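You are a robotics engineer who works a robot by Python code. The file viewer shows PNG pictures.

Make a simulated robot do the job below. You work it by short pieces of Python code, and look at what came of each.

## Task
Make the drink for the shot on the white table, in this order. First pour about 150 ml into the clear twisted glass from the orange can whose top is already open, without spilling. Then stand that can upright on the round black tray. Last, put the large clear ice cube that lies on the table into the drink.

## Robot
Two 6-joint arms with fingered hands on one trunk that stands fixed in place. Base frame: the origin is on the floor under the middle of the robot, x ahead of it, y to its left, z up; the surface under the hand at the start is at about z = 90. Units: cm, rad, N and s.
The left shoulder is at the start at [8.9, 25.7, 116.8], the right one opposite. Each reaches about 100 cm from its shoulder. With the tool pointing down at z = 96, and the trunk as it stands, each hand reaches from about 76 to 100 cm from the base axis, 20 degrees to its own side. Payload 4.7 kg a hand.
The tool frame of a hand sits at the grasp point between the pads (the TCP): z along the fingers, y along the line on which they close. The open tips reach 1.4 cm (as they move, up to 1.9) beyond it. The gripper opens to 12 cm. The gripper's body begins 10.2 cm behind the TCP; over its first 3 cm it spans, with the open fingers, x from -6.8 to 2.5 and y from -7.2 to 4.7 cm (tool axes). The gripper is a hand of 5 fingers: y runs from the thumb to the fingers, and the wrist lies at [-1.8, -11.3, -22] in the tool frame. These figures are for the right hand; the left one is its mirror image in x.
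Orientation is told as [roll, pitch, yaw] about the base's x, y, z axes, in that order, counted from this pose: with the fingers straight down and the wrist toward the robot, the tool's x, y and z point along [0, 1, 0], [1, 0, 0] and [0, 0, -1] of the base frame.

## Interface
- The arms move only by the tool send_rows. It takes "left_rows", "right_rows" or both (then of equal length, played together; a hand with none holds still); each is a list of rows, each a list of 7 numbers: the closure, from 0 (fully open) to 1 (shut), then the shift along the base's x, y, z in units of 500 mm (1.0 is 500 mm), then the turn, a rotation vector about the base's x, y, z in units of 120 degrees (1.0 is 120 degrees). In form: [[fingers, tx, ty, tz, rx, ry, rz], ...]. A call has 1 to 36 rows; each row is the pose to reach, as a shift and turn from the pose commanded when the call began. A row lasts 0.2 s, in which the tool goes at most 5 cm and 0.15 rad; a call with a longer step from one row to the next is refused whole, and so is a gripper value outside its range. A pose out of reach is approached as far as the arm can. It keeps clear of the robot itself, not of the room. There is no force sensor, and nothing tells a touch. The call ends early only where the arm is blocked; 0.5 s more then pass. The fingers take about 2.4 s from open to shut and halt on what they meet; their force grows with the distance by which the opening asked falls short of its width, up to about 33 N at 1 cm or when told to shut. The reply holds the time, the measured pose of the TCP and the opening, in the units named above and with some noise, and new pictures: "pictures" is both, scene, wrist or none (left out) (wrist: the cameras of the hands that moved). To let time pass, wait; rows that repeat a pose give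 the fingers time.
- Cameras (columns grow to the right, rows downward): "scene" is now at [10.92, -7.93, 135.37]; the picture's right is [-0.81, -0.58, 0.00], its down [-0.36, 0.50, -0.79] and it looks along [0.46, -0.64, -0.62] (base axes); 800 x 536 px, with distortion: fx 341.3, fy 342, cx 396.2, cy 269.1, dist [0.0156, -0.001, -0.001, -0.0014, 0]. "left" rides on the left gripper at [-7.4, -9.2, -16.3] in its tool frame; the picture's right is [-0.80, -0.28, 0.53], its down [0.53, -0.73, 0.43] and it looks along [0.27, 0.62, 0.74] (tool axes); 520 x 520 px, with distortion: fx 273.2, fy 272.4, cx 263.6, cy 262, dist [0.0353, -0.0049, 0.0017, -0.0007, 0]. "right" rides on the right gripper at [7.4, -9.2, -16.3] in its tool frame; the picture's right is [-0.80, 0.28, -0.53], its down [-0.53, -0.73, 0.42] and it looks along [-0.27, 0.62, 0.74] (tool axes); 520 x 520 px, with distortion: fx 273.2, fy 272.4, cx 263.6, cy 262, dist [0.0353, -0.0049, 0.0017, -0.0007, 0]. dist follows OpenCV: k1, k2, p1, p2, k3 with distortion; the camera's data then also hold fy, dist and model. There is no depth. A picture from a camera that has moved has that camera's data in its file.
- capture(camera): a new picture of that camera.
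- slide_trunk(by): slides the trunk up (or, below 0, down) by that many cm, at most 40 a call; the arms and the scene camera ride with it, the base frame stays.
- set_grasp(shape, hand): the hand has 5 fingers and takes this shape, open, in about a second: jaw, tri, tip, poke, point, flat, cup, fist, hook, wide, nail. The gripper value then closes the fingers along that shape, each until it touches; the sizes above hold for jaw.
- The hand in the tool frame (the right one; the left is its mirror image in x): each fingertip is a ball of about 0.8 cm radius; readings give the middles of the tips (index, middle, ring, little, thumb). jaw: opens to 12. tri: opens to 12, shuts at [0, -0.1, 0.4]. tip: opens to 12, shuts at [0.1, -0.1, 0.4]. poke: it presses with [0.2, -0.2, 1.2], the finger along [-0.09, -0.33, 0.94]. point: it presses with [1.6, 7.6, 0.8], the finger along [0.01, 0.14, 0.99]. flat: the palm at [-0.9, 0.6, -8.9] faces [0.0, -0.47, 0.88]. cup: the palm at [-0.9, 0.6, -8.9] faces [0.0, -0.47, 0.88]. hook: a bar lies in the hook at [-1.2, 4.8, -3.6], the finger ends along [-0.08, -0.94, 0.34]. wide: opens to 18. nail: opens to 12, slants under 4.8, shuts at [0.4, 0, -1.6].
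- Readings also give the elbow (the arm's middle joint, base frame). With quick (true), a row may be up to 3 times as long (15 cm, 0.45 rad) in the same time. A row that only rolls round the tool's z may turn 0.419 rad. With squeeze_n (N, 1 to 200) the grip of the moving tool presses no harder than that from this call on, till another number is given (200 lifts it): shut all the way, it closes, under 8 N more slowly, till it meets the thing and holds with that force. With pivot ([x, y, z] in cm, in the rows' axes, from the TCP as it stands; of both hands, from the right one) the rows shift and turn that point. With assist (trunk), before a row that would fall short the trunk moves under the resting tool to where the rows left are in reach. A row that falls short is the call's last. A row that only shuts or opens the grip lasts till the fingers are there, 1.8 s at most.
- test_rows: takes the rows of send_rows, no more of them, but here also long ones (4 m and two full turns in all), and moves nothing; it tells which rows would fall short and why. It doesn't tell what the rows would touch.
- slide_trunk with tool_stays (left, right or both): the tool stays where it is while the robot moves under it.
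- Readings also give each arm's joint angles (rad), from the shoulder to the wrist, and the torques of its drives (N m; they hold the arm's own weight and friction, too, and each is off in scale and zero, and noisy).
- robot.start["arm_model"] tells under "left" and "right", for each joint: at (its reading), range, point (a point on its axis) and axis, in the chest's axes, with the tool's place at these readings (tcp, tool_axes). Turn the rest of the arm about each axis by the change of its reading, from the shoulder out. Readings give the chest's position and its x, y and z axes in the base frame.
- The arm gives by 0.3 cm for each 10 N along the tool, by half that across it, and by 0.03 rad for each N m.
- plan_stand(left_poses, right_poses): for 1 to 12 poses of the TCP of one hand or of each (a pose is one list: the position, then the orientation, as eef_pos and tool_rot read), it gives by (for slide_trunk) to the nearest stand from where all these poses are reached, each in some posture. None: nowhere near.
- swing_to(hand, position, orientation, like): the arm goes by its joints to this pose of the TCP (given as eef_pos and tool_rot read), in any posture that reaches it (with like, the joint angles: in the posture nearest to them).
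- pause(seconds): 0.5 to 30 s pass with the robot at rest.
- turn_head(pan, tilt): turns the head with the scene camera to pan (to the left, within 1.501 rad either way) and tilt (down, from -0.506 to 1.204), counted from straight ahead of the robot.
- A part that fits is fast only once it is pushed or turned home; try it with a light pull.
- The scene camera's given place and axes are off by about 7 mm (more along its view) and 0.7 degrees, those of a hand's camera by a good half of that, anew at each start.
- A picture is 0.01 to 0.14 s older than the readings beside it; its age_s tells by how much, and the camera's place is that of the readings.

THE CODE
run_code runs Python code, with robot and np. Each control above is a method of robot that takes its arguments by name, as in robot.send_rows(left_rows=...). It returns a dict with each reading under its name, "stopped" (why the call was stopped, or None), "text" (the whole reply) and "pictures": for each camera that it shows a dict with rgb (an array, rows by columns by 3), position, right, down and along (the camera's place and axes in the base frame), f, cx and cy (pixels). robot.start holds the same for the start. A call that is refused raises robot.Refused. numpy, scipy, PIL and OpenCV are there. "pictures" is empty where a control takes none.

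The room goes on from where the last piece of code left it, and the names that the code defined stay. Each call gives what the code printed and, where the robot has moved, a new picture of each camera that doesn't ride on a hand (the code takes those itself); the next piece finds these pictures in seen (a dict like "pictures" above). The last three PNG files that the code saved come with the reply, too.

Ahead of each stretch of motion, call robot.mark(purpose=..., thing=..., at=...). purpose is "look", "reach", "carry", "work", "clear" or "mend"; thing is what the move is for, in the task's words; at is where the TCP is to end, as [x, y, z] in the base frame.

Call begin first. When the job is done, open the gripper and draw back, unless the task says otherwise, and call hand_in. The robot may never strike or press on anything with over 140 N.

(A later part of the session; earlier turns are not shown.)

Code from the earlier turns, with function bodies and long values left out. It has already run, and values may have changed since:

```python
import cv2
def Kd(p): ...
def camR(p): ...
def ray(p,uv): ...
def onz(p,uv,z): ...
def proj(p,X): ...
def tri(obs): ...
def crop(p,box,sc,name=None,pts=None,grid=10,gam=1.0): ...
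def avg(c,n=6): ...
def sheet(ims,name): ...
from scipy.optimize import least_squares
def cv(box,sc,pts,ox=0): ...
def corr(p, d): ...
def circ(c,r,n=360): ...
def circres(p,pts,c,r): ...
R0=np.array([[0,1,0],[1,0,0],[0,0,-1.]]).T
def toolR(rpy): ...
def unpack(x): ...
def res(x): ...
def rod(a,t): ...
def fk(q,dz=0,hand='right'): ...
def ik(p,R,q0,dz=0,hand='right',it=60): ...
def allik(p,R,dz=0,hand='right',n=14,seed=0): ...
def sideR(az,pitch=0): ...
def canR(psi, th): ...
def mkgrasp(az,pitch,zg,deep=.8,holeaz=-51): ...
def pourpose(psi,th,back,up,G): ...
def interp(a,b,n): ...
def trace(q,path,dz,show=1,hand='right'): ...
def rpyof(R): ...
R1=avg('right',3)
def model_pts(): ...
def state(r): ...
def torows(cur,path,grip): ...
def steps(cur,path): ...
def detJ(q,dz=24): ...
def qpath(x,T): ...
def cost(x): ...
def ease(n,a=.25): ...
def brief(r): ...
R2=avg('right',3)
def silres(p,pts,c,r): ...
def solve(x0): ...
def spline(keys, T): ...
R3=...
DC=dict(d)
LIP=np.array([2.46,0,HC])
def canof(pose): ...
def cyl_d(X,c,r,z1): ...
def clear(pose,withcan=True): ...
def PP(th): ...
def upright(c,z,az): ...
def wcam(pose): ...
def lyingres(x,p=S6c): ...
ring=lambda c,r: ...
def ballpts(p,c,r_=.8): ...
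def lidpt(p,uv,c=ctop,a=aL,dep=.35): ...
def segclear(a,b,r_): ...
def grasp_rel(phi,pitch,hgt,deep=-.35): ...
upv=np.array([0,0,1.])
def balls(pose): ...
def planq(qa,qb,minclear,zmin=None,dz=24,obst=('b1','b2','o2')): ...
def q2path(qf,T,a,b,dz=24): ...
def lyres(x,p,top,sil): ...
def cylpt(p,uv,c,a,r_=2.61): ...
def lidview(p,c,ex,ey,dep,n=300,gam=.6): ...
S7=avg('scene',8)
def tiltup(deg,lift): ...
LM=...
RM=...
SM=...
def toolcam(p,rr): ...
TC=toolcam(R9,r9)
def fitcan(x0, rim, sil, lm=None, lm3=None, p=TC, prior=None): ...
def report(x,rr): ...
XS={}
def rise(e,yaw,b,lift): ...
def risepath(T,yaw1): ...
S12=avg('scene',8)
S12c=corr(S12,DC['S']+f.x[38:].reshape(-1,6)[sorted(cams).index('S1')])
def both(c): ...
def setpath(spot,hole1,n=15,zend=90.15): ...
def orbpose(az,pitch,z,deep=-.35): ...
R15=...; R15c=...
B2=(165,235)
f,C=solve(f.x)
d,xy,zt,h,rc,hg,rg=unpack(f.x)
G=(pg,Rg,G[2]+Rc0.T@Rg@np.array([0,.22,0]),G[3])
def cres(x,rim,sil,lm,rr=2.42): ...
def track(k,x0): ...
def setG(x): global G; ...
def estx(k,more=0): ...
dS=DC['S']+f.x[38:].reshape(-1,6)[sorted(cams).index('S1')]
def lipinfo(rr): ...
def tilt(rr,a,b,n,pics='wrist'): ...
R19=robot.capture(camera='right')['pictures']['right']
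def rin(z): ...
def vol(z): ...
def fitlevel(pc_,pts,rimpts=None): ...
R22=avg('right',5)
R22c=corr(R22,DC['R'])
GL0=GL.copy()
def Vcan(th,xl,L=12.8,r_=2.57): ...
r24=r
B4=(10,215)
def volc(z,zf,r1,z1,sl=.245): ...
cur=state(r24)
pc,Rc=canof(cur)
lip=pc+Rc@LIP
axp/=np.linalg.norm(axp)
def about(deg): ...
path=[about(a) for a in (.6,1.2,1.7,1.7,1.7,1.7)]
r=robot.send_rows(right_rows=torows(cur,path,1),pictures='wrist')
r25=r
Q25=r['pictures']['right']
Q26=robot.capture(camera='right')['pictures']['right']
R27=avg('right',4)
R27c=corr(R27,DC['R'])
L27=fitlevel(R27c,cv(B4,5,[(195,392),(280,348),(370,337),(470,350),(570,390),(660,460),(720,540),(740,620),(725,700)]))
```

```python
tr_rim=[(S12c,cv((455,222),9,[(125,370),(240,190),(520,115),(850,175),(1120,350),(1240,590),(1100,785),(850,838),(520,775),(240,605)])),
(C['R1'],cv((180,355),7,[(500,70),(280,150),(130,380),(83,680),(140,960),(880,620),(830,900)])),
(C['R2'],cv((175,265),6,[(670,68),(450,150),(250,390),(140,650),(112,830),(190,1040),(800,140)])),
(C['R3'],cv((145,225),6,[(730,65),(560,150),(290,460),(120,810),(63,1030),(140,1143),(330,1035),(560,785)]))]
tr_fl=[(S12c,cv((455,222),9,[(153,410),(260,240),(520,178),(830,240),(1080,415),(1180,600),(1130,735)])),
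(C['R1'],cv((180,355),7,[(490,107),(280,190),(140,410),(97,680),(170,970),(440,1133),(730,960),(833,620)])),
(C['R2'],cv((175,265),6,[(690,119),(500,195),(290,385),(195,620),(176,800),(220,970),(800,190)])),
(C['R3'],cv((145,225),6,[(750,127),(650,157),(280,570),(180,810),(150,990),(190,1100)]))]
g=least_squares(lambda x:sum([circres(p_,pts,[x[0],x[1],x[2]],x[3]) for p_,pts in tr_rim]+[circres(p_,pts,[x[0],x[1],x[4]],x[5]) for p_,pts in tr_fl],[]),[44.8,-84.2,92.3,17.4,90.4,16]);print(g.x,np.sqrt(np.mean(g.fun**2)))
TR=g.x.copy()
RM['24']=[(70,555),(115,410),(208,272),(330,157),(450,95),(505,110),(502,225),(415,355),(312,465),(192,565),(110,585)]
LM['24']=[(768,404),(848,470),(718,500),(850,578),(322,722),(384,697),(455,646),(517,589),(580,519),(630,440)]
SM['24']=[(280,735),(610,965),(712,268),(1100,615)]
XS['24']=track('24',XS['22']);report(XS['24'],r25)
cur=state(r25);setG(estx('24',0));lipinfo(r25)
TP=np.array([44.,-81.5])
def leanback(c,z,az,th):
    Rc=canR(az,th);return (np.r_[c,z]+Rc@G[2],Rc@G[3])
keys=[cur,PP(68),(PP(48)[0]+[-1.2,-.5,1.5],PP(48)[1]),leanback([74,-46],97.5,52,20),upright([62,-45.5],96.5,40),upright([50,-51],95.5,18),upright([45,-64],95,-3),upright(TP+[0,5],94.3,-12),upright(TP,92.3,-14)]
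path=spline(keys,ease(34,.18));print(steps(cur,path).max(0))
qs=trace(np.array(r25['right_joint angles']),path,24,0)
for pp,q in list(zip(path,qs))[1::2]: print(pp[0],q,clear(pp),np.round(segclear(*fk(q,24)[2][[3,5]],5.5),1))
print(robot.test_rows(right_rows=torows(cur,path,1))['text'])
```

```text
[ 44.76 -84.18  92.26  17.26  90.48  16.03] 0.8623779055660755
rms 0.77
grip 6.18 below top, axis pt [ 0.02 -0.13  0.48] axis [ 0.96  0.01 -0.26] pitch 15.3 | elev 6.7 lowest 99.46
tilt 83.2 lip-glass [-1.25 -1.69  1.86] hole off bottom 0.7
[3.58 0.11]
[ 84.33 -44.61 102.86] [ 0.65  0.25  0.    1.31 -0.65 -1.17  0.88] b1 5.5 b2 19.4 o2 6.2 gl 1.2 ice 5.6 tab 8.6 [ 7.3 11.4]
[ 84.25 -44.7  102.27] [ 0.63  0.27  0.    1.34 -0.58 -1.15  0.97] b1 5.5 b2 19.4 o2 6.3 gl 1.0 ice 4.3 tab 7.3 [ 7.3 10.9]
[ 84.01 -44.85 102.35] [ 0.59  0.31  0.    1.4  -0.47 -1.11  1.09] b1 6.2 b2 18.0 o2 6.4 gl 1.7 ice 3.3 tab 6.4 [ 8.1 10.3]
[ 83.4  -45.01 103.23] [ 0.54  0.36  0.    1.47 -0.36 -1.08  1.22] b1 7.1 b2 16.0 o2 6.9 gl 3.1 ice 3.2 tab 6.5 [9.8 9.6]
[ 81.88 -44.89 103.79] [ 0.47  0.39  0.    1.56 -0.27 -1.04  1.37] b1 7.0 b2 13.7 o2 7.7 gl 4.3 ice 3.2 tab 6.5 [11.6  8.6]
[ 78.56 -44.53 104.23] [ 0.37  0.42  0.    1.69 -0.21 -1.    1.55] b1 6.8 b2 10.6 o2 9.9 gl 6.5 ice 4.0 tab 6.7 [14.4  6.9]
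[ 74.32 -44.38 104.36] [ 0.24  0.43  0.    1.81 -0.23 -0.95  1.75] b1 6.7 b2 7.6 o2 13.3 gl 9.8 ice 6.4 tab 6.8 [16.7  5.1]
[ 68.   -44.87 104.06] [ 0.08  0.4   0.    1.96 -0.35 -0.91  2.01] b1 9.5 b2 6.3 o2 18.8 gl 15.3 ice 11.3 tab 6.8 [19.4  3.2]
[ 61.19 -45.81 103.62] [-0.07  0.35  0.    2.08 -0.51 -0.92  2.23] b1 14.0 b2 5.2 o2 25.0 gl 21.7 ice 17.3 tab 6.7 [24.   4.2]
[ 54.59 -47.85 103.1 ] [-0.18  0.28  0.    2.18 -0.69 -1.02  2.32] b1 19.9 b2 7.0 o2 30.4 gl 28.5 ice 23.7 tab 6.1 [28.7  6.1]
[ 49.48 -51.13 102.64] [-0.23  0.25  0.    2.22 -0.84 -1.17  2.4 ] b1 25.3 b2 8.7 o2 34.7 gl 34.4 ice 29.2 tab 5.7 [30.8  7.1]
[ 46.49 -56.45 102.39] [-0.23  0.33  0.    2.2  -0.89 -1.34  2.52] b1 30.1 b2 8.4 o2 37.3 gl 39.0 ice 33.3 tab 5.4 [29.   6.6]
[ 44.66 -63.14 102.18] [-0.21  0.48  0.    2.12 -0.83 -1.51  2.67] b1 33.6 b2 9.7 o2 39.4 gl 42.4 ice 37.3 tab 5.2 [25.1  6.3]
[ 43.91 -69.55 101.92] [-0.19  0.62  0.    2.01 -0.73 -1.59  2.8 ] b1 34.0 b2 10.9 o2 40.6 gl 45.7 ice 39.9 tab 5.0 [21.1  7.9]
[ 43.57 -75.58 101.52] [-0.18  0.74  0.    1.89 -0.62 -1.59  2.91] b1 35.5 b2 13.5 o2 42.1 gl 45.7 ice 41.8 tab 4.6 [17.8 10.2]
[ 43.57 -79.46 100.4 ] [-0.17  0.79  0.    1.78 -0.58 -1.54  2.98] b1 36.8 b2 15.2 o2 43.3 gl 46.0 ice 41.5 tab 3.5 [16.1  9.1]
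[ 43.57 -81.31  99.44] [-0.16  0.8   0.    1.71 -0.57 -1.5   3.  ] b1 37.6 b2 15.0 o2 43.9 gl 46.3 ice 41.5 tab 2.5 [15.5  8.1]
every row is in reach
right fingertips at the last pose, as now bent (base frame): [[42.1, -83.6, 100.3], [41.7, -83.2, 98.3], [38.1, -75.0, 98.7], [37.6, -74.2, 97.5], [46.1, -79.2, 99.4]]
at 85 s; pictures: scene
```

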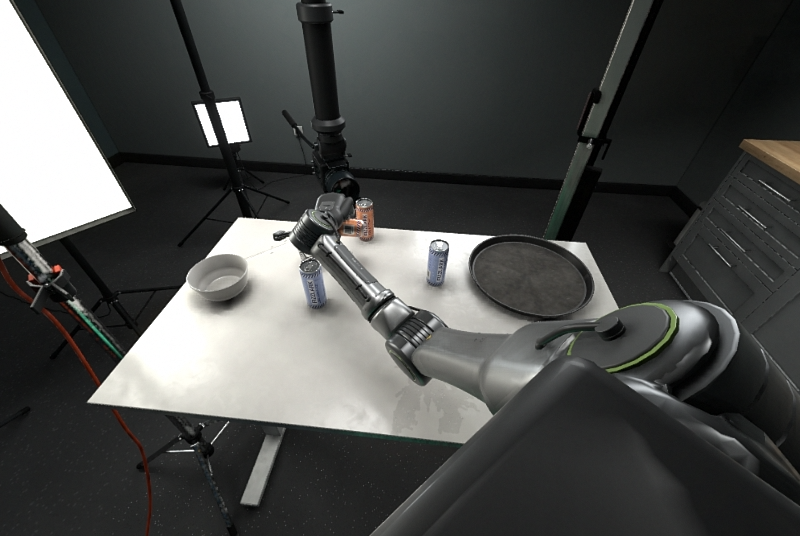

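```python
for tp in ([44,-81.5],[44,-77],[47,-78],[41,-78]):
    for az in (15,0,-15,-30):
        q=qs[-8].copy()
        for pp in interp(path[-8],upright(tp,90.5,az),8): q,e=ik(*pp,q,24)
        X,rr=balls(upright(tp,90.5,az));dr=np.hypot(np.hypot(X[:,0]-TR[0],X[:,1]-TR[1])-TR[3],X[:,2]-TR[2])-rr
        print(tp,az,q,'e%.3f'%e,'rim %.1f'%dr.min(),clear(upright(tp,90.5,az))[:16],fk(q,24)[2][3])
```

```text
[44, -81.5] 15 [-0.4   0.94  0.    1.68 -0.62 -0.89  3.  ] e0.221 rim 2.1 b1 50.0 b2 18.9  [ -4.32 -60.92 114.1 ]
[44, -81.5] 0 [-0.29  0.85  0.    1.71 -0.57 -1.2   3.  ] e0.088 rim 2.0 b1 43.5 b2 17.9  [ -0.79 -58.63 109.91]
[44, -81.5] -15 [-0.14  0.76  0.    1.66 -0.6  -1.48  3.  ] e0.026 rim 2.0 b1 37.2 b2 14.6  [  4.44 -56.22 106.51]
[44, -81.5] -30 [ 0.01  0.69  0.    1.54 -0.66 -1.71  3.  ] e0.018 rim 2.0 b1 31.6 b2 8.5 o [ 10.68 -54.14 104.76]
[44, -77] 15 [-0.41  0.88  0.    1.79 -0.63 -0.97  3.  ] e0.134 rim 2.3 b1 47.4 b2 16.1  [ -5.22 -59.13 112.08]
[44, -77] 0 [-0.29  0.77  0.    1.81 -0.63 -1.28  3.  ] e0.017 rim 1.6 b1 41.0 b2 15.0  [ -1.33 -56.31 107.58]
[44, -77] -15 [-0.15  0.68  0.    1.75 -0.68 -1.55  2.96] e0.000 rim 1.1 b1 34.6 b2 13.6  [  4.16 -53.6  104.25]
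[44, -77] -30 [ 0.01  0.62  0.    1.63 -0.74 -1.78  2.96] e0.000 rim 1.0 b1 28.8 b2 10.1  [ 10.47 -51.54 102.74]
[47, -78] 15 [-0.34  0.87  0.    1.72 -0.61 -0.95  3.  ] e0.092 rim 2.1 b1 45.5 b2 14.3  [ -2.47 -59.2  111.09]
[47, -78] 0 [-0.21  0.77  0.    1.74 -0.61 -1.25  2.99] e0.000 rim 2.0 b1 39.1 b2 13.3  [  1.58 -56.36 107.  ]
[47, -78] -15 [-0.07  0.68  0.    1.67 -0.68 -1.52  2.95] e0.000 rim 2.3 b1 32.7 b2 11.6  [  7.15 -53.59 104.12]
[47, -78] -30 [ 0.08  0.62  0.    1.54 -0.74 -1.74  2.97] e0.000 rim 1.7 b1 27.0 b2 7.0 o [ 13.53 -51.41 103.06]
[41, -78] 15 [-0.49  0.92  0.    1.8  -0.65 -0.96  3.  ] e0.221 rim 1.2 b1 50.3 b2 19.2  [ -7.48 -59.84 114.19]
[41, -78] 0 [-0.36  0.81  0.    1.83 -0.61 -1.27  3.  ] e0.080 rim 1.0 b1 44.1 b2 18.0  [ -3.95 -57.31 109.43]
[41, -78] -15 [-0.22  0.72  0.    1.79 -0.65 -1.55  3.  ] e0.008 rim 1.0 b1 37.7 b2 16.7  [  1.29 -54.81 105.62]
[41, -78] -30 [-0.07  0.66  0.    1.68 -0.7  -1.79  2.99] e0.000 rim 1.0 b1 31.8 b2 12.4  [  7.5  -52.86 103.55]
at 85 s; pictures: none, as the robot has not moved
```

```python
setG(estx('24',1.5))
TP=np.array([49.,-78.5])
keys=[cur,(PP(68)[0]+[0,0,.2],PP(68)[1]),(PP(48)[0]+[-1.2,-.5,1.8],PP(48)[1]),leanback([74,-46],98.3,52,20),upright([62,-45],97.8,40),upright([50.5,-50.5],96.5,18),upright([46,-62],95.8,-3),upright(TP+[-1.3,4.5],94.8,-13),upright(TP,92.3,-15)]
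path=spline(keys,ease(35,.18));print(steps(cur,path).max(0))
qs=trace(np.array(r25['right_joint angles']),path+[upright(TP,90.5,-15)],24,0)
for pp,q in list(zip(path+[upright(TP,90.5,-15)],qs))[1::2]: print(pp[0],q,clear(pp),np.round(segclear(*fk(q,24)[2][[3,5]],5.5),1))
print(robot.test_rows(right_rows=torows(cur,path+[upright(TP,90.3,-15)],1))['text'])
```

```text
[3.32 0.1 ]
[ 84.33 -44.61 102.93] [ 0.66  0.25  0.    1.31 -0.66 -1.17  0.88] b1 5.5 b2 19.4 o2 6.1 gl 1.3 ice 5.6 tab 8.5 [ 7.4 11.5]
[ 84.25 -44.7  102.44] [ 0.64  0.27  0.    1.33 -0.6  -1.16  0.96] b1 5.6 b2 19.4 o2 6.3 gl 1.2 ice 4.5 tab 7.4 [ 7.4 11.1]
[ 84.04 -44.84 102.53] [ 0.6   0.3   0.    1.39 -0.49 -1.14  1.07] b1 6.2 b2 18.4 o2 6.4 gl 1.8 ice 3.5 tab 6.6 [ 8.2 10.6]
[ 83.48 -44.99 103.4 ] [ 0.56  0.35  0.    1.46 -0.38 -1.11  1.19] b1 7.1 b2 16.6 o2 6.8 gl 3.1 ice 3.4 tab 6.7 [ 9.8 10. ]
[ 82.27 -44.93 104.13] [ 0.5   0.38  0.    1.54 -0.29 -1.08  1.33] b1 7.1 b2 14.6 o2 7.7 gl 4.3 ice 3.5 tab 6.9 [11.5  9.1]
[ 79.42 -44.6  104.81] [ 0.41  0.42  0.    1.67 -0.21 -1.06  1.48] b1 7.0 b2 11.7 o2 9.5 gl 6.2 ice 4.3 tab 7.3 [14.   7.7]
[ 75.6  -44.37 105.17] [ 0.3   0.43  0.    1.8  -0.2  -1.02  1.66] b1 6.7 b2 8.8 o2 12.4 gl 9.0 ice 6.2 tab 7.6 [17.1  6. ]
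[ 70.37 -44.52 105.14] [ 0.16  0.42  0.    1.93 -0.27 -0.98  1.88] b1 8.3 b2 6.6 o2 16.9 gl 13.3 ice 9.8 tab 7.7 [18.7  4.1]
[ 63.75 -45.01 105.01] [ 0.01  0.38  0.    2.08 -0.4  -0.98  2.1 ] b1 11.9 b2 6.0 o2 22.8 gl 19.2 ice 15.3 tab 8.0 [22.8  3.2]
[ 57.66 -46.16 104.67] [-0.11  0.32  0.    2.19 -0.57 -1.04  2.22] b1 16.6 b2 7.0 o2 28.0 gl 25.0 ice 20.8 tab 7.7 [27.3  5.3]
[ 51.91 -48.97 103.93] [-0.19  0.26  0.    2.25 -0.74 -1.16  2.29] b1 22.5 b2 8.3 o2 32.8 gl 31.4 ice 26.6 tab 7.0 [30.4  7.1]
[ 48.35 -52.94 103.45] [-0.2   0.27  0.    2.25 -0.85 -1.3   2.39] b1 26.8 b2 8.4 o2 35.6 gl 36.1 ice 30.7 tab 6.5 [30.4  7.1]
[ 45.92 -58.95 103.13] [-0.18  0.38  0.    2.19 -0.87 -1.49  2.53] b1 31.7 b2 8.4 o2 37.9 gl 39.9 ice 34.6 tab 6.2 [27.3  6.1]
[ 45.72 -64.99 102.76] [-0.14  0.52  0.    2.08 -0.79 -1.61  2.65] b1 31.5 b2 8.6 o2 38.4 gl 42.1 ice 36.8 tab 5.8 [22.4  5.9]
[ 46.69 -71.01 102.33] [-0.09  0.64  0.    1.93 -0.69 -1.65  2.77] b1 30.8 b2 8.5 o2 37.9 gl 42.0 ice 38.1 tab 5.4 [17.1  7.6]
[ 47.65 -75.38 101.41] [-0.06  0.7   0.    1.8  -0.63 -1.62  2.84] b1 31.0 b2 9.5 o2 38.0 gl 40.9 ice 37.1 tab 4.5 [13.3  9.2]
[ 48.38 -77.75  99.87] [-0.03  0.71  0.    1.7  -0.62 -1.56  2.89] b1 31.3 b2 10.1 o2 38.0 gl 40.3 ice 36.0 tab 2.9 [11.3  9.1]
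[ 48.58 -78.31  97.65] [-0.02  0.68  0.    1.63 -0.65 -1.51  2.92] b1 31.4 b2 10.1 o2 38.1 gl 40.0 ice 35.3 tab 0.7 [10.8  6.9]
every row is in reach
right fingertips at the last pose, as now bent (base frame): [[47.1, -80.6, 98.3], [46.7, -80.2, 96.3], [43.2, -71.9, 96.9], [42.7, -71.1, 95.7], [51.1, -76.3, 97.4]]
at 85 s; pictures: scene
```

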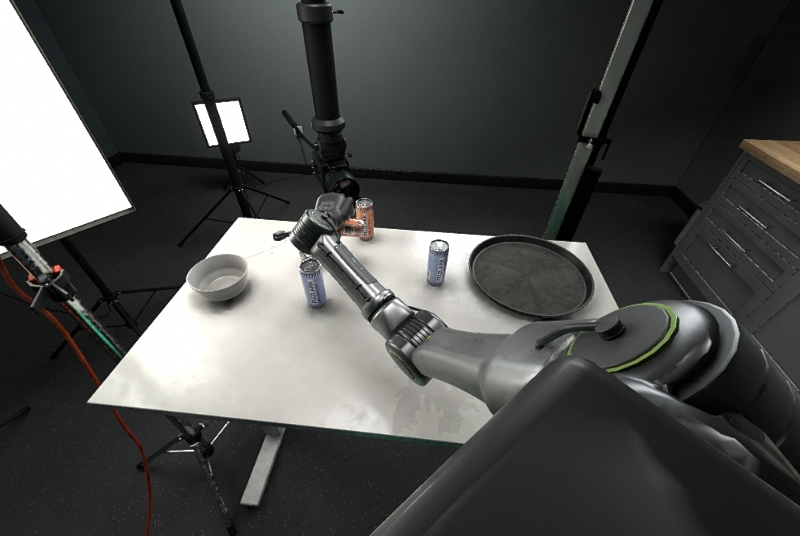

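```python
robot.mark(purpose='carry',thing='orange can to the round black tray',at=[float(v) for v in upright(TP,90.5,-15)[0]])
r=robot.send_rows(right_rows=torows(cur,path,1));brief(r);r28=r;cmd=path[-1];print(cmd[0],rpyof(cmd[1]))
R28=avg('right',3);R28c=corr(R28,DC['R']);S28=avg('scene',6);S28c=corr(S28,dS)
crop(R28,(165,235,305,365),8,'a.png',gam=.7,pts=cv(B2,8,RM['24']+LM['24']))
crop(S28,(280,185,380,285),9,'b.png')
```

```text
t 92.0 stopped None 
 pos [48.68, -78.35, 99.48] rot [1.278, -0.001, -2.379] w 3.77 
 q [-0.035, 0.712, 0.0, 1.689, -0.628, -1.557, 2.901] 
 tau [11.7, 21.13, -1.05, 7.46, -2.2, -0.21, 0.09] elb [8.59, -54.49, 105.23] chest [0.55, -0.42, 137.65] 
 tips [[1.08, 2.72, 0.31], [-1.09, 2.65, 0.44], [-2.95, -0.57, -7.8], [-4.38, -0.69, -8.37], [-0.06, -3.23, 0.3]]
["right joints allow a turn about the tool's z of: [0.175, -3.142]"]
[ 48.58 -78.31  99.45] [ 1.27 -0.   -2.38]
at 92 s; pictures: scene, a.png, b.png
```

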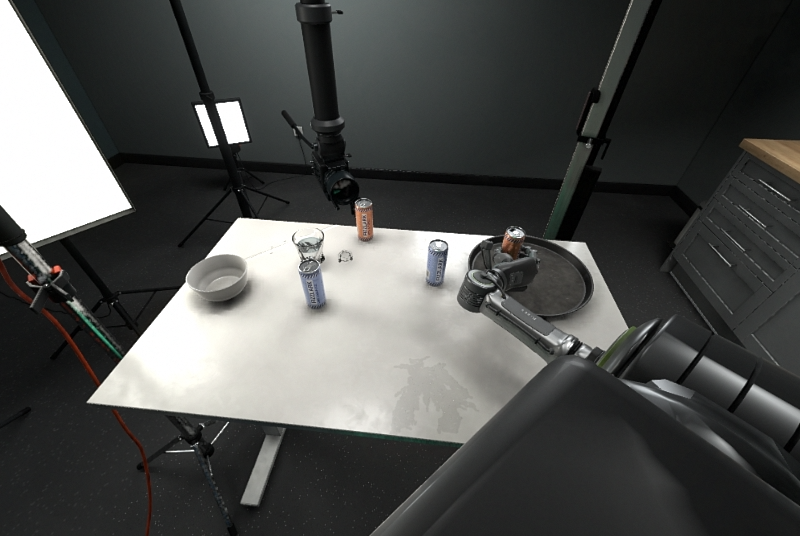

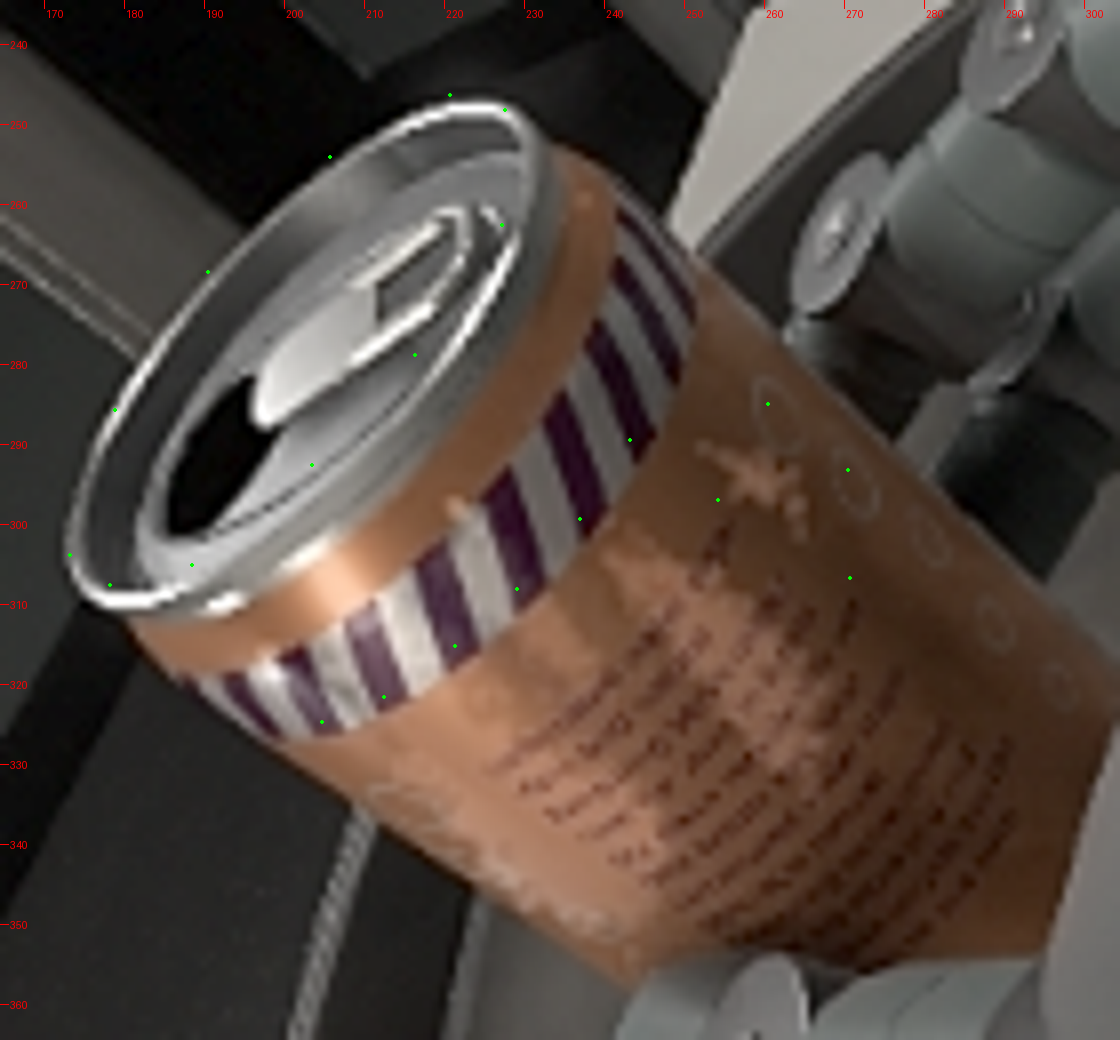

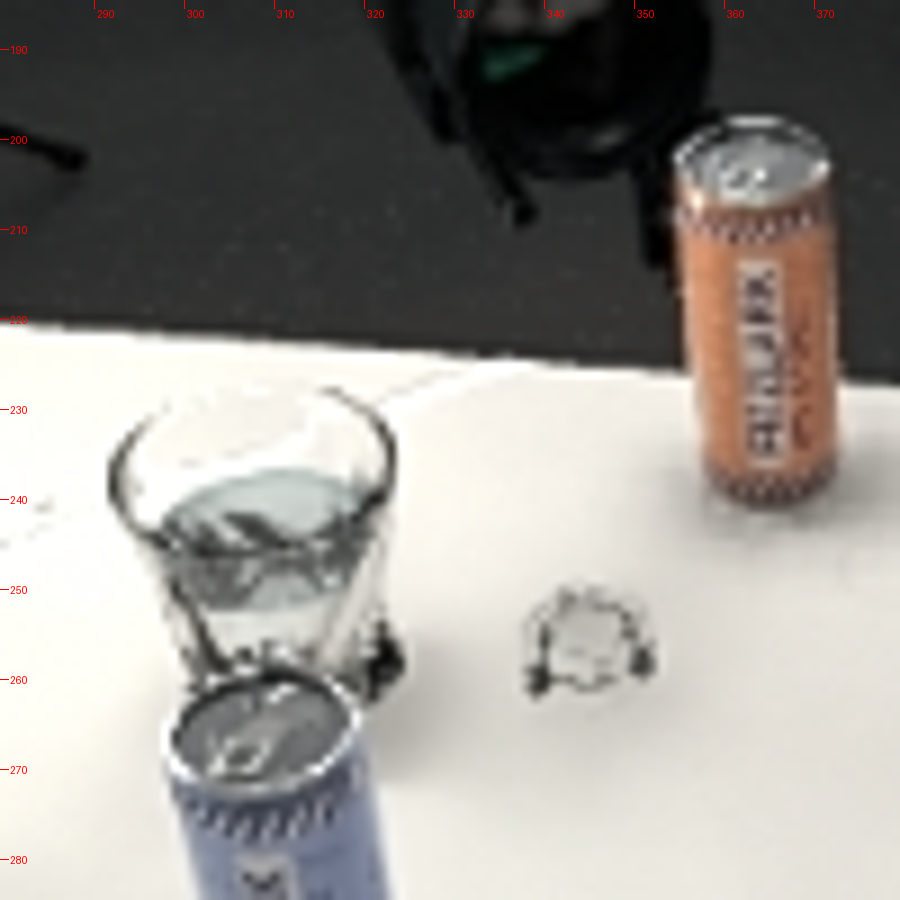

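```python
RM['28']=[(72,550),(115,412),(212,282),(335,170),(455,106),(515,125),(515,235),(430,375),(330,480),(205,578),(120,603)]
LM['28']=[(776,412),(855,485),(725,520),(855,595),(325,738),(392,712),(465,664),(528,606),(592,534),(642,457)]
SM['28']=[(280,748),(610,975),(720,280),(1100,628)]
XS['28']=track('28',XS['24']);report(XS['28'],r28);setG(estx('28',.3));print(G[2],canof(state(r28)))
cur=state(r28);tgt=upright(TP,90.42,-15)
path=[interp(cur,tgt,100)[i] for i in (30,60,82,94,99)]
rows=torows(cur,path,1);t_=robot.test_rows(right_rows=rows)['text'];print(t_)
if t_.startswith('every'):
    r=robot.send_rows(right_rows=rows);brief(r);r29=r;print(tgt[0],canof(state(r))[0])
    R29=avg('right',2);crop(R29,(165,235,305,365),8,'a.png',gam=.7,pts=cv(B2,8,RM['28']+LM['28']))
```

```text
rms 0.80
grip 6.11 below top, axis pt [ 0.04 -0.18  0.53] axis [ 0.96 -0.   -0.28] pitch 16.3 | elev 89.6 lowest 92.48
[-0.53  0.07  7.22] (array([ 49.16, -78.6 ,  92.26]), array([[ 0.97,  0.26,  0.  ],
       [-0.26,  0.97,  0.01],
       [-0.  , -0.01,  1.  ]]))
every row is in reach
right fingertips at the last pose, as now bent (base frame): [[47.0, -80.6, 98.5], [46.5, -80.1, 96.4], [43.1, -71.8, 97.1], [42.5, -71.0, 95.9], [50.9, -76.2, 97.6]]
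t 93.3 stopped None 
 pos [48.5, -78.3, 97.7] rot [1.272, 0.006, -2.379] w 3.8 
 q [-0.038, 0.689, 0.0, 1.655, -0.642, -1.525, 2.927] 
 tau [11.69, 20.71, -1.18, 7.69, -2.27, -0.08, 0.13] elb [8.59, -53.83, 104.49] chest [0.55, -0.41, 137.65] 
 tips [[1.08, 2.72, 0.31], [-1.09, 2.65, 0.44], [-2.95, -0.57, -7.8], [-4.38, -0.69, -8.37], [0.08, -3.17, 0.38]]
["right joints allow a turn about the tool's z of: [0.0, -3.142]"]
[ 48.5  -78.3   97.64] [ 48.99 -78.49  90.48]
at 93 s; pictures: scene, a.png
```

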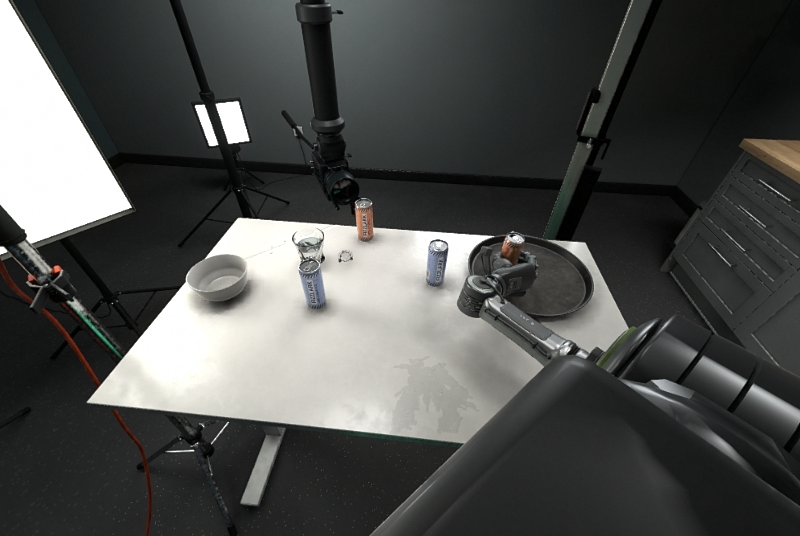

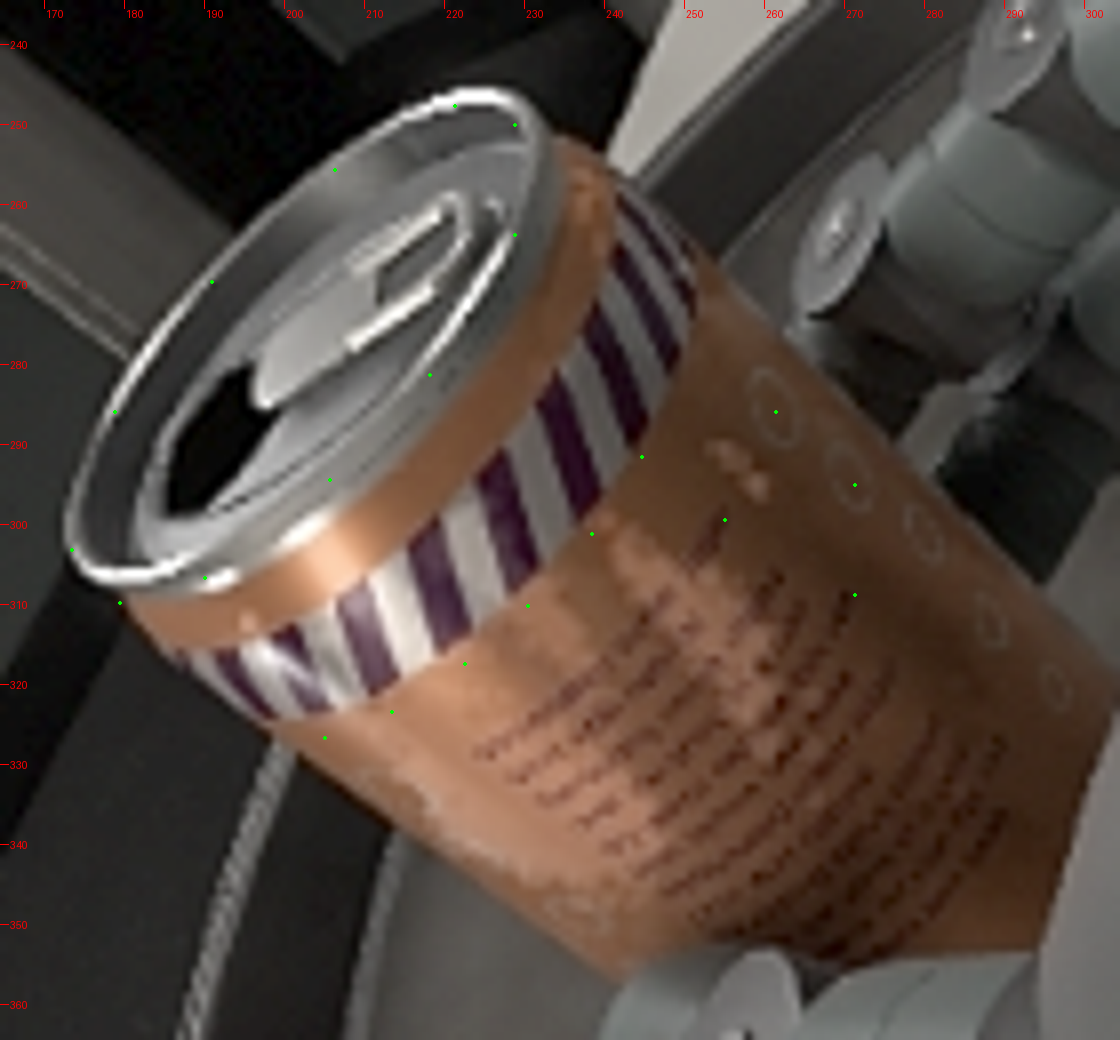

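```python
robot.mark(purpose='clear',thing='orange can on the round black tray',at=[45.,-74.,108.])
r=robot.send_rows(right_rows=[[.25,0,0,0,0,0,0]]);brief(r);r30=r
R30=avg('right',2)
sheet([crop(R19,(225,380,305,460),10,gam=.8),crop(R22,(175,372,255,452),10,gam=.8)],'a.png')
sheet([crop(R27,(145,375,225,455),10,gam=.8),crop(R15,(252,192,302,242),16,gam=.8)],'b.png')
crop(R30,(100,200,380,480),3,'c.png',gam=.7,grid=20)
```

```text
t 95.2 stopped None 
 pos [48.39, -78.35, 97.62] rot [1.272, 0.006, -2.379] w 9.03 
 q [-0.038, 0.689, 0.0, 1.653, -0.642, -1.524, 2.929] 
 tau [10.74, 20.2, -1.11, 7.63, -1.99, -0.1, 0.04] elb [8.57, -53.86, 104.56] chest [0.53, -0.39, 137.65] 
 tips [[1.1, 5.36, 0.52], [-1.01, 5.35, 0.42], [-3.0, -0.88, -6.59], [-4.27, -0.86, -7.41], [0.0, -5.42, 0.45]]
["right joints allow a turn about the tool's z of: [0.0, -3.142]"]
at 95 s; pictures: scene, a.png, b.png, c.png
```

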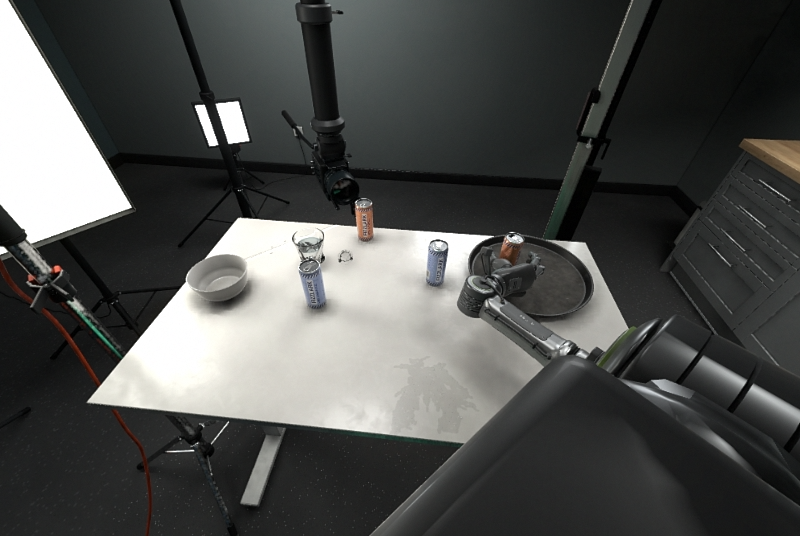

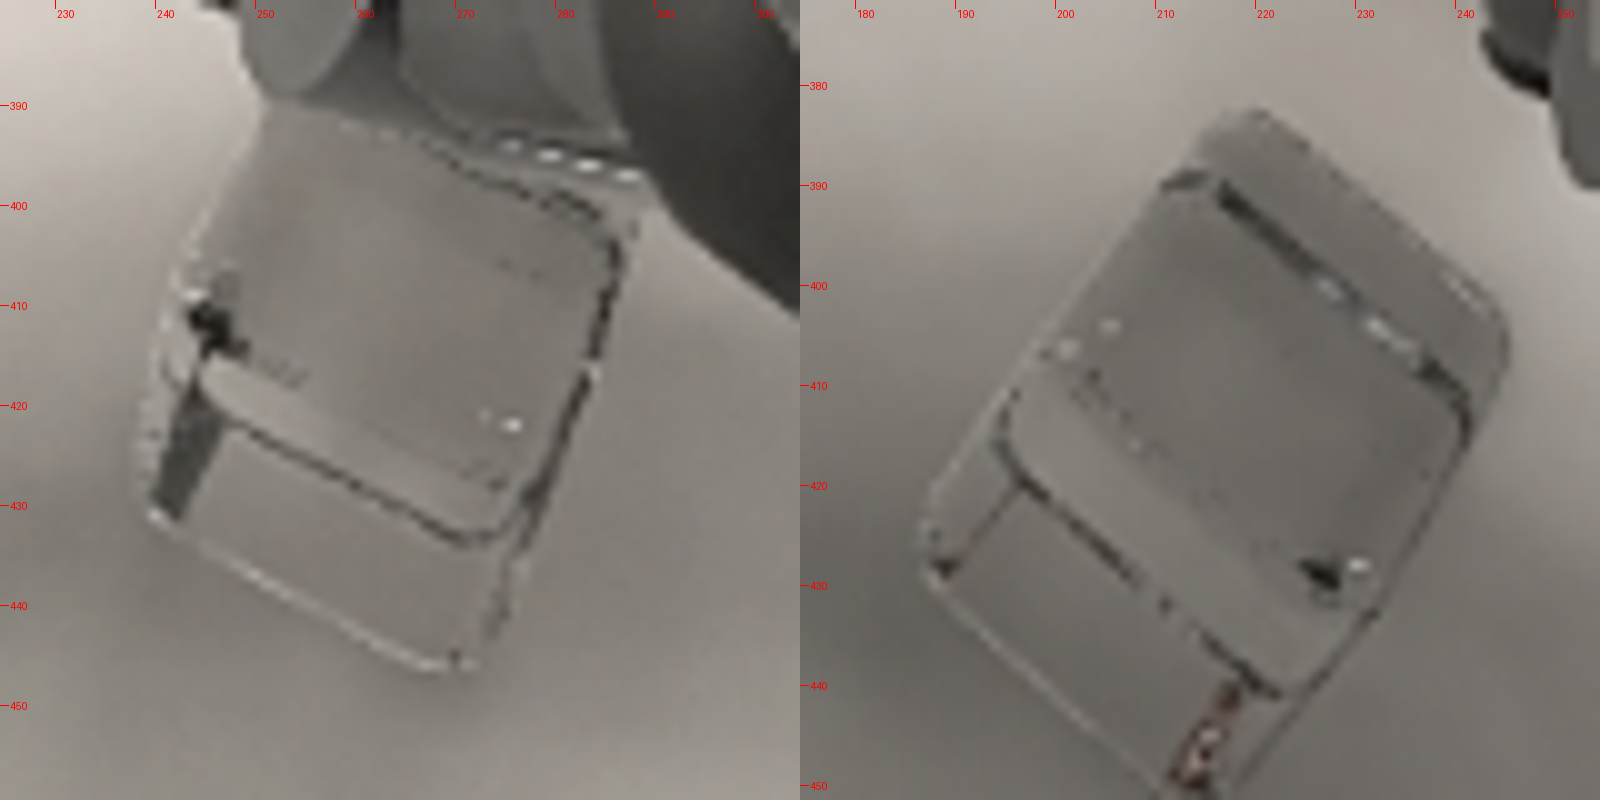

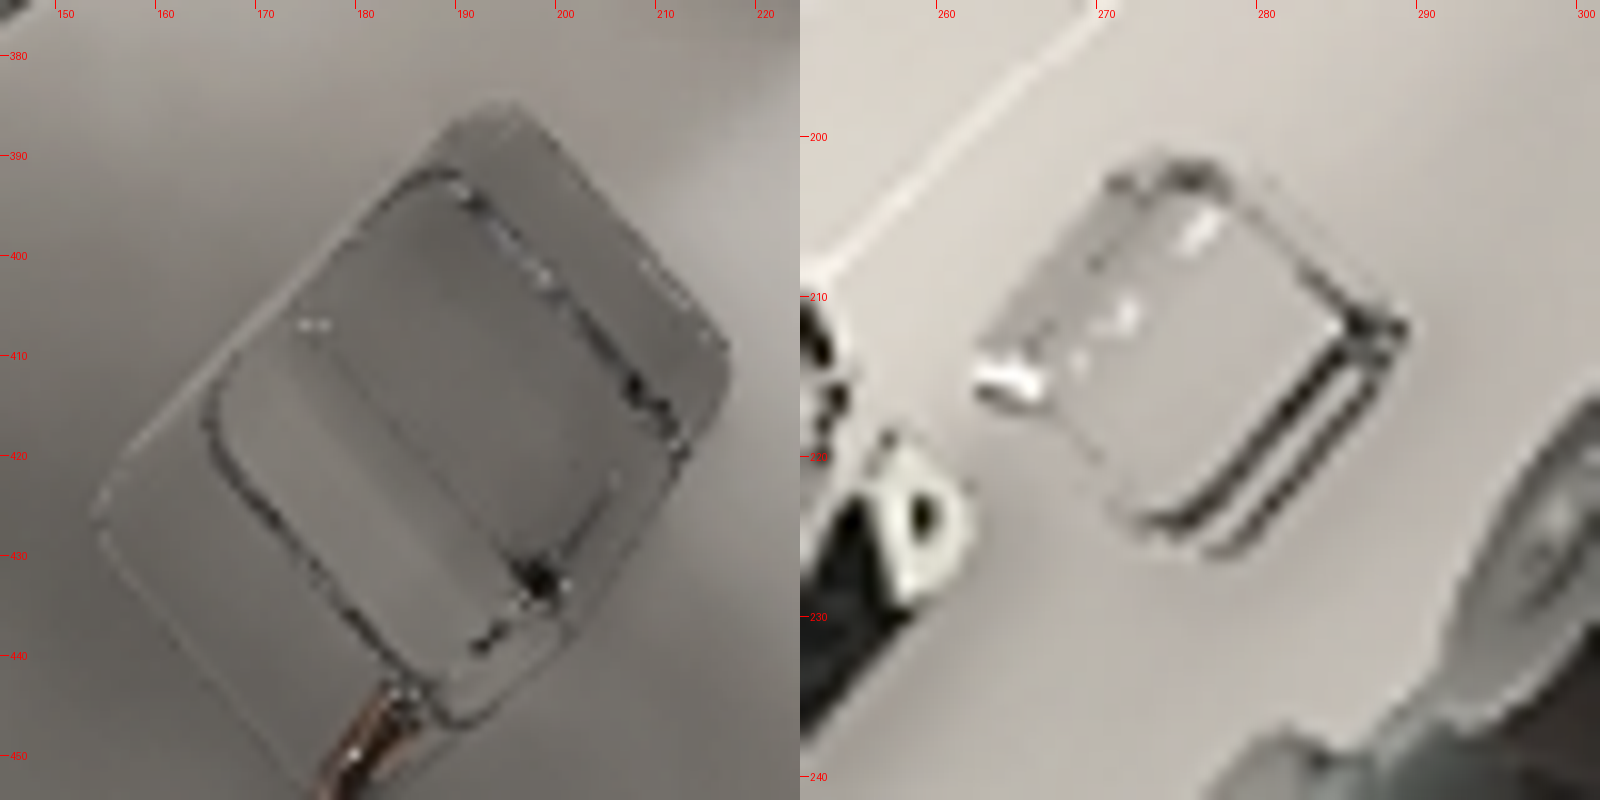

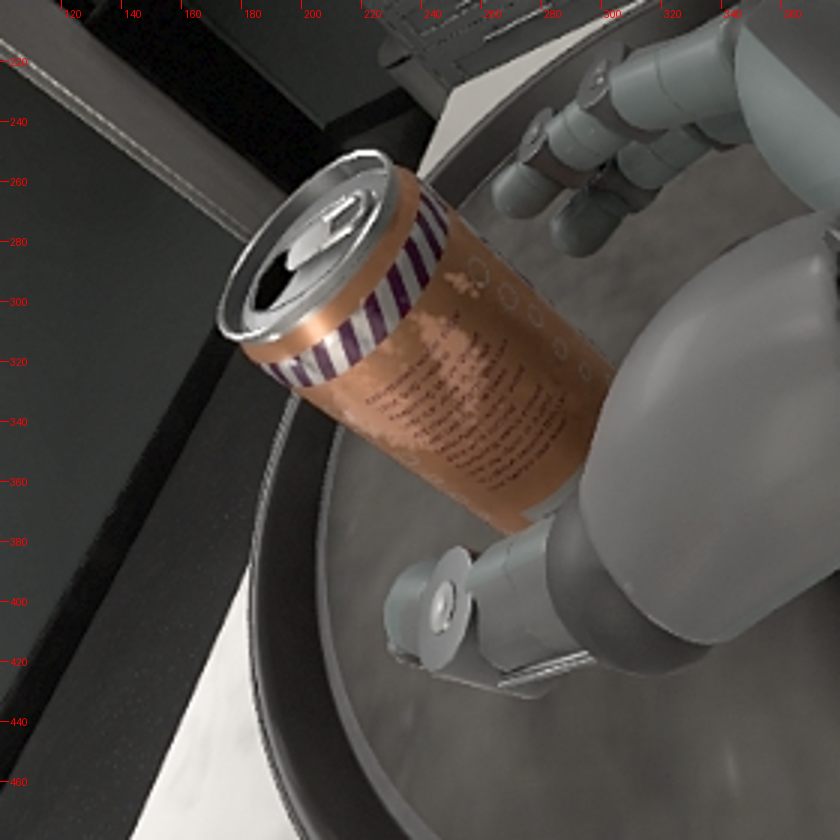

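```python
iceobs=[(corr(R19,DC['R']),cv((225,380),10,[(255,130),(200,230),(165,300),(138,430),(150,515),(280,595),(420,668),(480,660),(520,560),(600,370),(640,230)])),
(R22c,cv((175,372),10,[(1250,108),(1190,145),(1060,320),(935,480),(920,560),(1020,675),(1150,790),(1250,770),(1370,620),(1470,440),(1510,340),(1400,215)],800)),
(R27c,cv((145,375),10,[(500,100),(440,135),(300,290),(110,470),(92,540),(200,675),(300,790),(400,780),(570,630),(690,455),(732,370),(620,225)])),
(R15c,cv((252,192),16,[(1160,152),(1100,180),(1040,265),(975,360),(990,405),(1130,525),(1225,562),(1320,470),(1410,330),(1290,200)],800))]
sph=np.array([[np.cos(a)*np.cos(b),np.sin(a)*np.cos(b),np.sin(b)] for a in np.linspace(0,2*np.pi,24,endpoint=False) for b in np.linspace(-1.57,1.57,13)])
def cubepts(x):
    s_,hh,rr=x[3],x[4],x[5]
    cs=np.array([[i*(s_/2-rr),j*(s_/2-rr),hh/2+k*(hh/2-rr)] for i in(-1,1) for j in(-1,1) for k in(-1,1)])
    X=(cs[:,None]+rr*sph[None]).reshape(-1,3);return X@rod(upv,x[2]).T+[x[0],x[1],90.0]
def hull(p,x): return cv2.convexHull(proj(p,cubepts(x)).astype(np.float32))
def icer(x):
    o=[]
    for p_,pts in iceobs:
        H=hull(p_,x);o+=[cv2.pointPolygonTest(H,(float(u),float(v)),True) for u,v in pts]
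    return o
best=None
for yw in (0,25,50,70):
    g=least_squares(icer,[83.57,-45.6,np.radians(yw)+1e-2,3.2,3.2,.4],diff_step=1e-3,x_scale=[1,1,.3,1,1,.3]);print(g.x,np.degrees(g.x[2]),np.sqrt(np.mean(g.fun**2)))
    if best is None or g.cost<best.cost: best=g
IC=best.x
sheet([crop(R22,(175,372,255,462),7,gam=.8,pts=hull(R22c,IC)[:,0]),crop(R15,(252,192,302,242),11,gam=.8,pts=hull(R15c,IC)[:,0]),crop(S28,(330,242,360,272),16,pts=hull(S28c,IC)[:,0])],'a.png')
```

```text
[ 83.3  -45.54   0.38   3.37   3.29   0.45] 21.537388809600554 0.5017069824252716
[ 83.3  -45.54   0.38   3.37   3.29   0.45] 21.540018934306154 0.5017011763533231
[ 83.3  -45.54   0.38   3.37   3.29   0.45] 21.53735359912425 0.501705061888093
[ 83.3  -45.54   1.95   3.37   3.29   0.45] 111.54075781866281 0.5017004588731009
at 95 s; pictures: a.png
```

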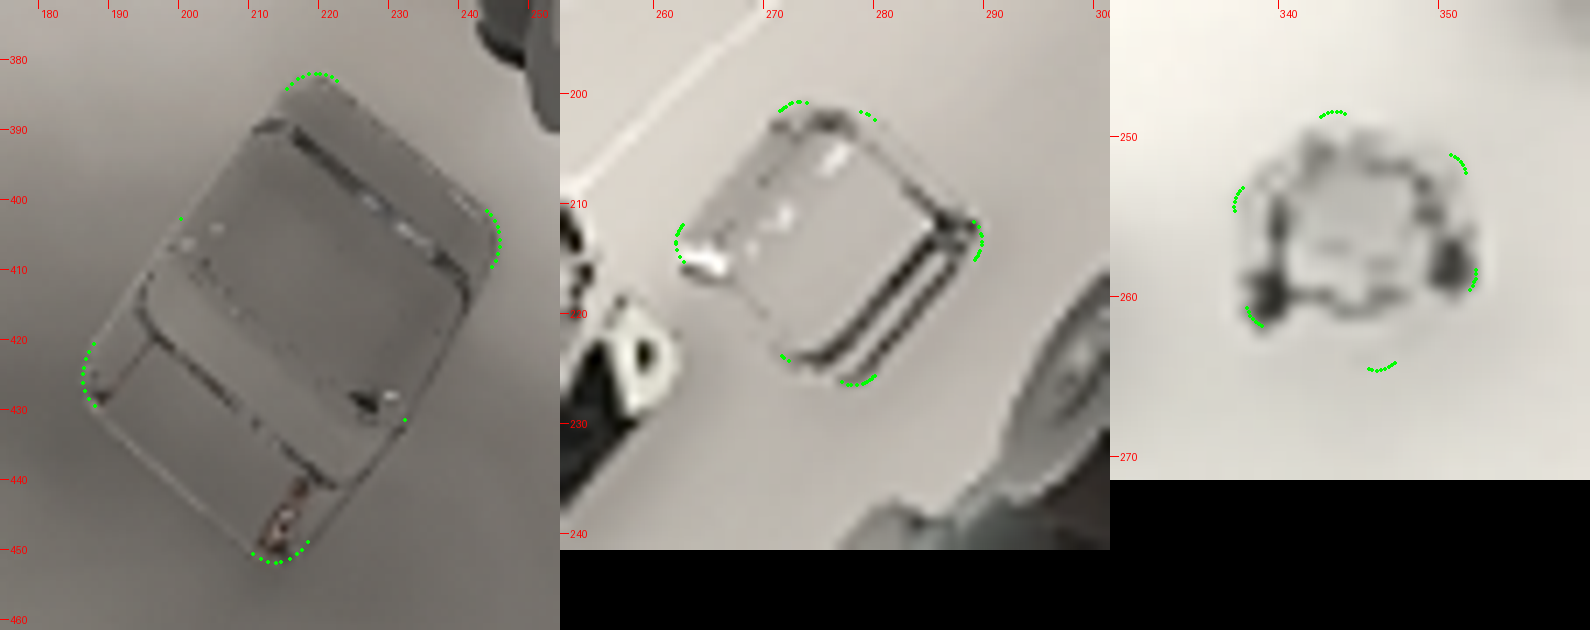

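```python
xy['can']=np.array([49.,-78.6]);ICE=np.array([IC[0],IC[1],91.65])
def downR(yaw): return rod(upv,np.radians(yaw))@R0
IY=np.degrees(IC[2])%90-90;print(IY)
icep=(np.array([IC[0],IC[1],92.35]),downR(IY));preI=(icep[0]+[0,0,8],icep[1])
HB=[((1,5,.4),1),((-1,5,.4),1),((-3.2,1.5,-4.5),1.3),((-4.8,1.3,-5.3),1.3),((0,-5.2,.3),1),((0,-6,-2),1.4),((0,-5.5,-5.5),2),((0,-4.5,-10),3.3),((1,6,-1.5),1.3),((1,6.3,-4),1.3),((-1.2,6.3,-4),1.3),((-3.3,4.5,-5),1.3),((-5.3,4,-5.5),1.3),((-4.5,2,-9),2.5),((0,2,-9),2.5),((-3.5,-3,-13),3.5),((-1.8,-7,-16.5),4.5),((-1.8,-11.3,-22),6),((7.4,-9.2,-16.3),2.8)]
for pp in (icep,preI):
    for q in allik(*pp,24): print(q,fk(q,24)[2][3],fk(q,24)[2][5],clear(pp,False))
cur=state(r30);zt_=cur[1][:,2]*[1,1,0];zt_/=np.linalg.norm(zt_)
w1=(cur[0]-zt_*3+[0,0,4],cur[1]);w2=(cur[0]-zt_*5+[1,1,11],rod(cur[1][:,1],np.radians(-6))@cur[1])
mid=interp(w2,preI,10)
keys=[cur,w1,w2,(np.array([57,-64,115.]),mid[3][1]),(np.array([72,-52.5,112.5]),mid[7][1]),(np.array([81.5,-46.2,105.]),preI[1]),preI]
path=spline(keys,ease(24,.2));print(steps(cur,path).max(0))
qs=trace(np.array(r30['right_joint angles']),path,24,0)
for pp,q in list(zip(path,qs))[::2]:
    X,rr=balls(pp);print(pp[0],q,clear(pp,False),'can %.1f'%(cyl_d(X,xy['can'],2.65,103.8)-rr).min(),np.round(segclear(*fk(q,24)[2][[3,5]],5.5),1))
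print(robot.test_rows(right_rows=torows(cur,path,.25))['text'])
# finger joints in the tool frame
for nm,uv,xp in (('DIP',(269.9,264.2),1.85),('PIP',(291.7,237.6),1.9),('thumb IP',(257,371),1.0)):
    o_,v=ray(TC,uv);print(nm,o_+v*(xp-o_[0])/v[0])
```

```text
-68.45924218133719
[ 0.92  0.32  0.    0.67 -0.29 -1.37  1.24] [ 44.81 -34.33 116.54] [ 77.48 -35.65 114.38] b1 5.6 b2 18.1 o2 2.9 gl 1.7 ice 1.7 tab 0.9
[ 0.92  0.32  0.    0.67  2.85  1.37 -1.9 ] [ 44.82 -34.32 116.56] [ 77.49 -35.65 114.38] b1 5.6 b2 18.1 o2 2.9 gl 1.7 ice 1.7 tab 0.9
[ 0.94  0.36  0.    0.88 -0.26 -1.57  1.16] [ 45.07 -35.69 117.52] [ 77.48 -35.65 122.38] b1 8.5 b2 18.4 o2 3.1 gl 3.0 ice 6.1 tab 8.9
[3.9  0.13]
[ 47.88 -77.92  98.31] [-0.04  0.69  0.    1.67 -0.64 -1.53  2.92] b1 31.8 b2 10.4 o2 37.4 gl 40.7 ice 35.9 tab 3.5 can 1.3 [11.6  7.7]
[ 46.31 -76.18 101.63] [-0.08  0.72  0.    1.82 -0.61 -1.64  2.87] b1 32.2 b2 10.3 o2 38.3 gl 42.0 ice 37.9 tab 6.9 can 2.3 [14.   9.9]
[ 45.93 -73.97 108.25] [-0.05  0.85  0.    2.02 -0.42 -1.88  2.74] b1 33.0 b2 10.7 o2 38.4 gl 43.6 ice 40.5 tab 14.1 can 4.3 [17.7 13.8]
[ 47.57 -71.07 111.61] [ 0.03  0.89  0.    2.11 -0.34 -2.    2.54] b1 33.0 b2 10.4 o2 36.7 gl 43.8 ice 39.3 tab 18.6 can 6.9 [20.8 15.2]
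[ 51.87 -67.75 114.  ] [ 0.15  0.89  0.    2.13 -0.25 -2.01  2.27] b1 32.7 b2 9.4 o2 33.1 gl 39.9 ice 36.0 tab 22.2 can 9.6 [23.3 16.2]
[ 56.71 -64.24 115.  ] [ 0.29  0.85  0.    2.09 -0.18 -2.01  1.98] b1 30.4 b2 9.6 o2 29.2 gl 35.2 ice 32.1 tab 22.9 can 13.0 [23.6 16.3]
[ 61.36 -60.48 114.71] [ 0.43  0.76  0.    1.99 -0.18 -2.01  1.72] b1 25.6 b2 9.8 o2 25.5 gl 30.2 ice 27.9 tab 22.5 can 17.1 [22.1 15.8]
[ 66.55 -56.48 113.85] [ 0.56  0.65  0.    1.84 -0.19 -2.01  1.47] b1 20.7 b2 10.1 o2 21.7 gl 24.7 ice 23.6 tab 21.7 can 22.1 [20.1 16. ]
[ 71.77 -52.66 112.57] [ 0.69  0.56  0.    1.64 -0.21 -1.98  1.28] b1 16.2 b2 12.3 o2 15.4 gl 19.4 ice 19.8 tab 20.7 can 26.9 [19.5 17.4]
[ 77.23 -48.79 109.58] [ 0.82  0.47  0.    1.35 -0.21 -1.88  1.13] b1 11.7 b2 15.4 o2 9.1 gl 13.3 ice 15.5 tab 18.0 can 32.2 [20.3 19.7]
[ 81.51 -46.2  104.99] [ 0.91  0.4   0.    1.05 -0.23 -1.71  1.1 ] b1 8.7 b2 17.8 o2 4.6 gl 7.0 ice 10.5 tab 13.6 can 36.1 [16.4 21.7]
[ 83.04 -45.6  101.29] [ 0.93  0.37  0.    0.91 -0.25 -1.6   1.14] b1 8.3 b2 18.3 o2 3.3 gl 3.6 ice 6.9 tab 9.9 can 37.2 [13.6 22. ]
right hand would fall short: row 8, 9, 10, 11, 12, 13, 14, 15, 16 (row 8: joint 5 at its end (1 is at the shoulder); short by 1.1 cm and 0.035 rad; another posture of the arm reaches the last pose; with assist the robot looks for a place from which the rows are in reach)
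right fingertips at the last pose, as now bent (base frame): [[86.3, -49.9, 99.9], [84.4, -50.7, 99.9], [80.2, -45.7, 107.0], [79.0, -46.1, 107.8], [81.4, -40.4, 99.9]]
DIP [ 1.85  3.72 -1.16]
PIP [ 1.9   4.91 -3.53]
thumb IP [ 1.   -4.17 -2.39]
at 95 s; pictures: scene
```

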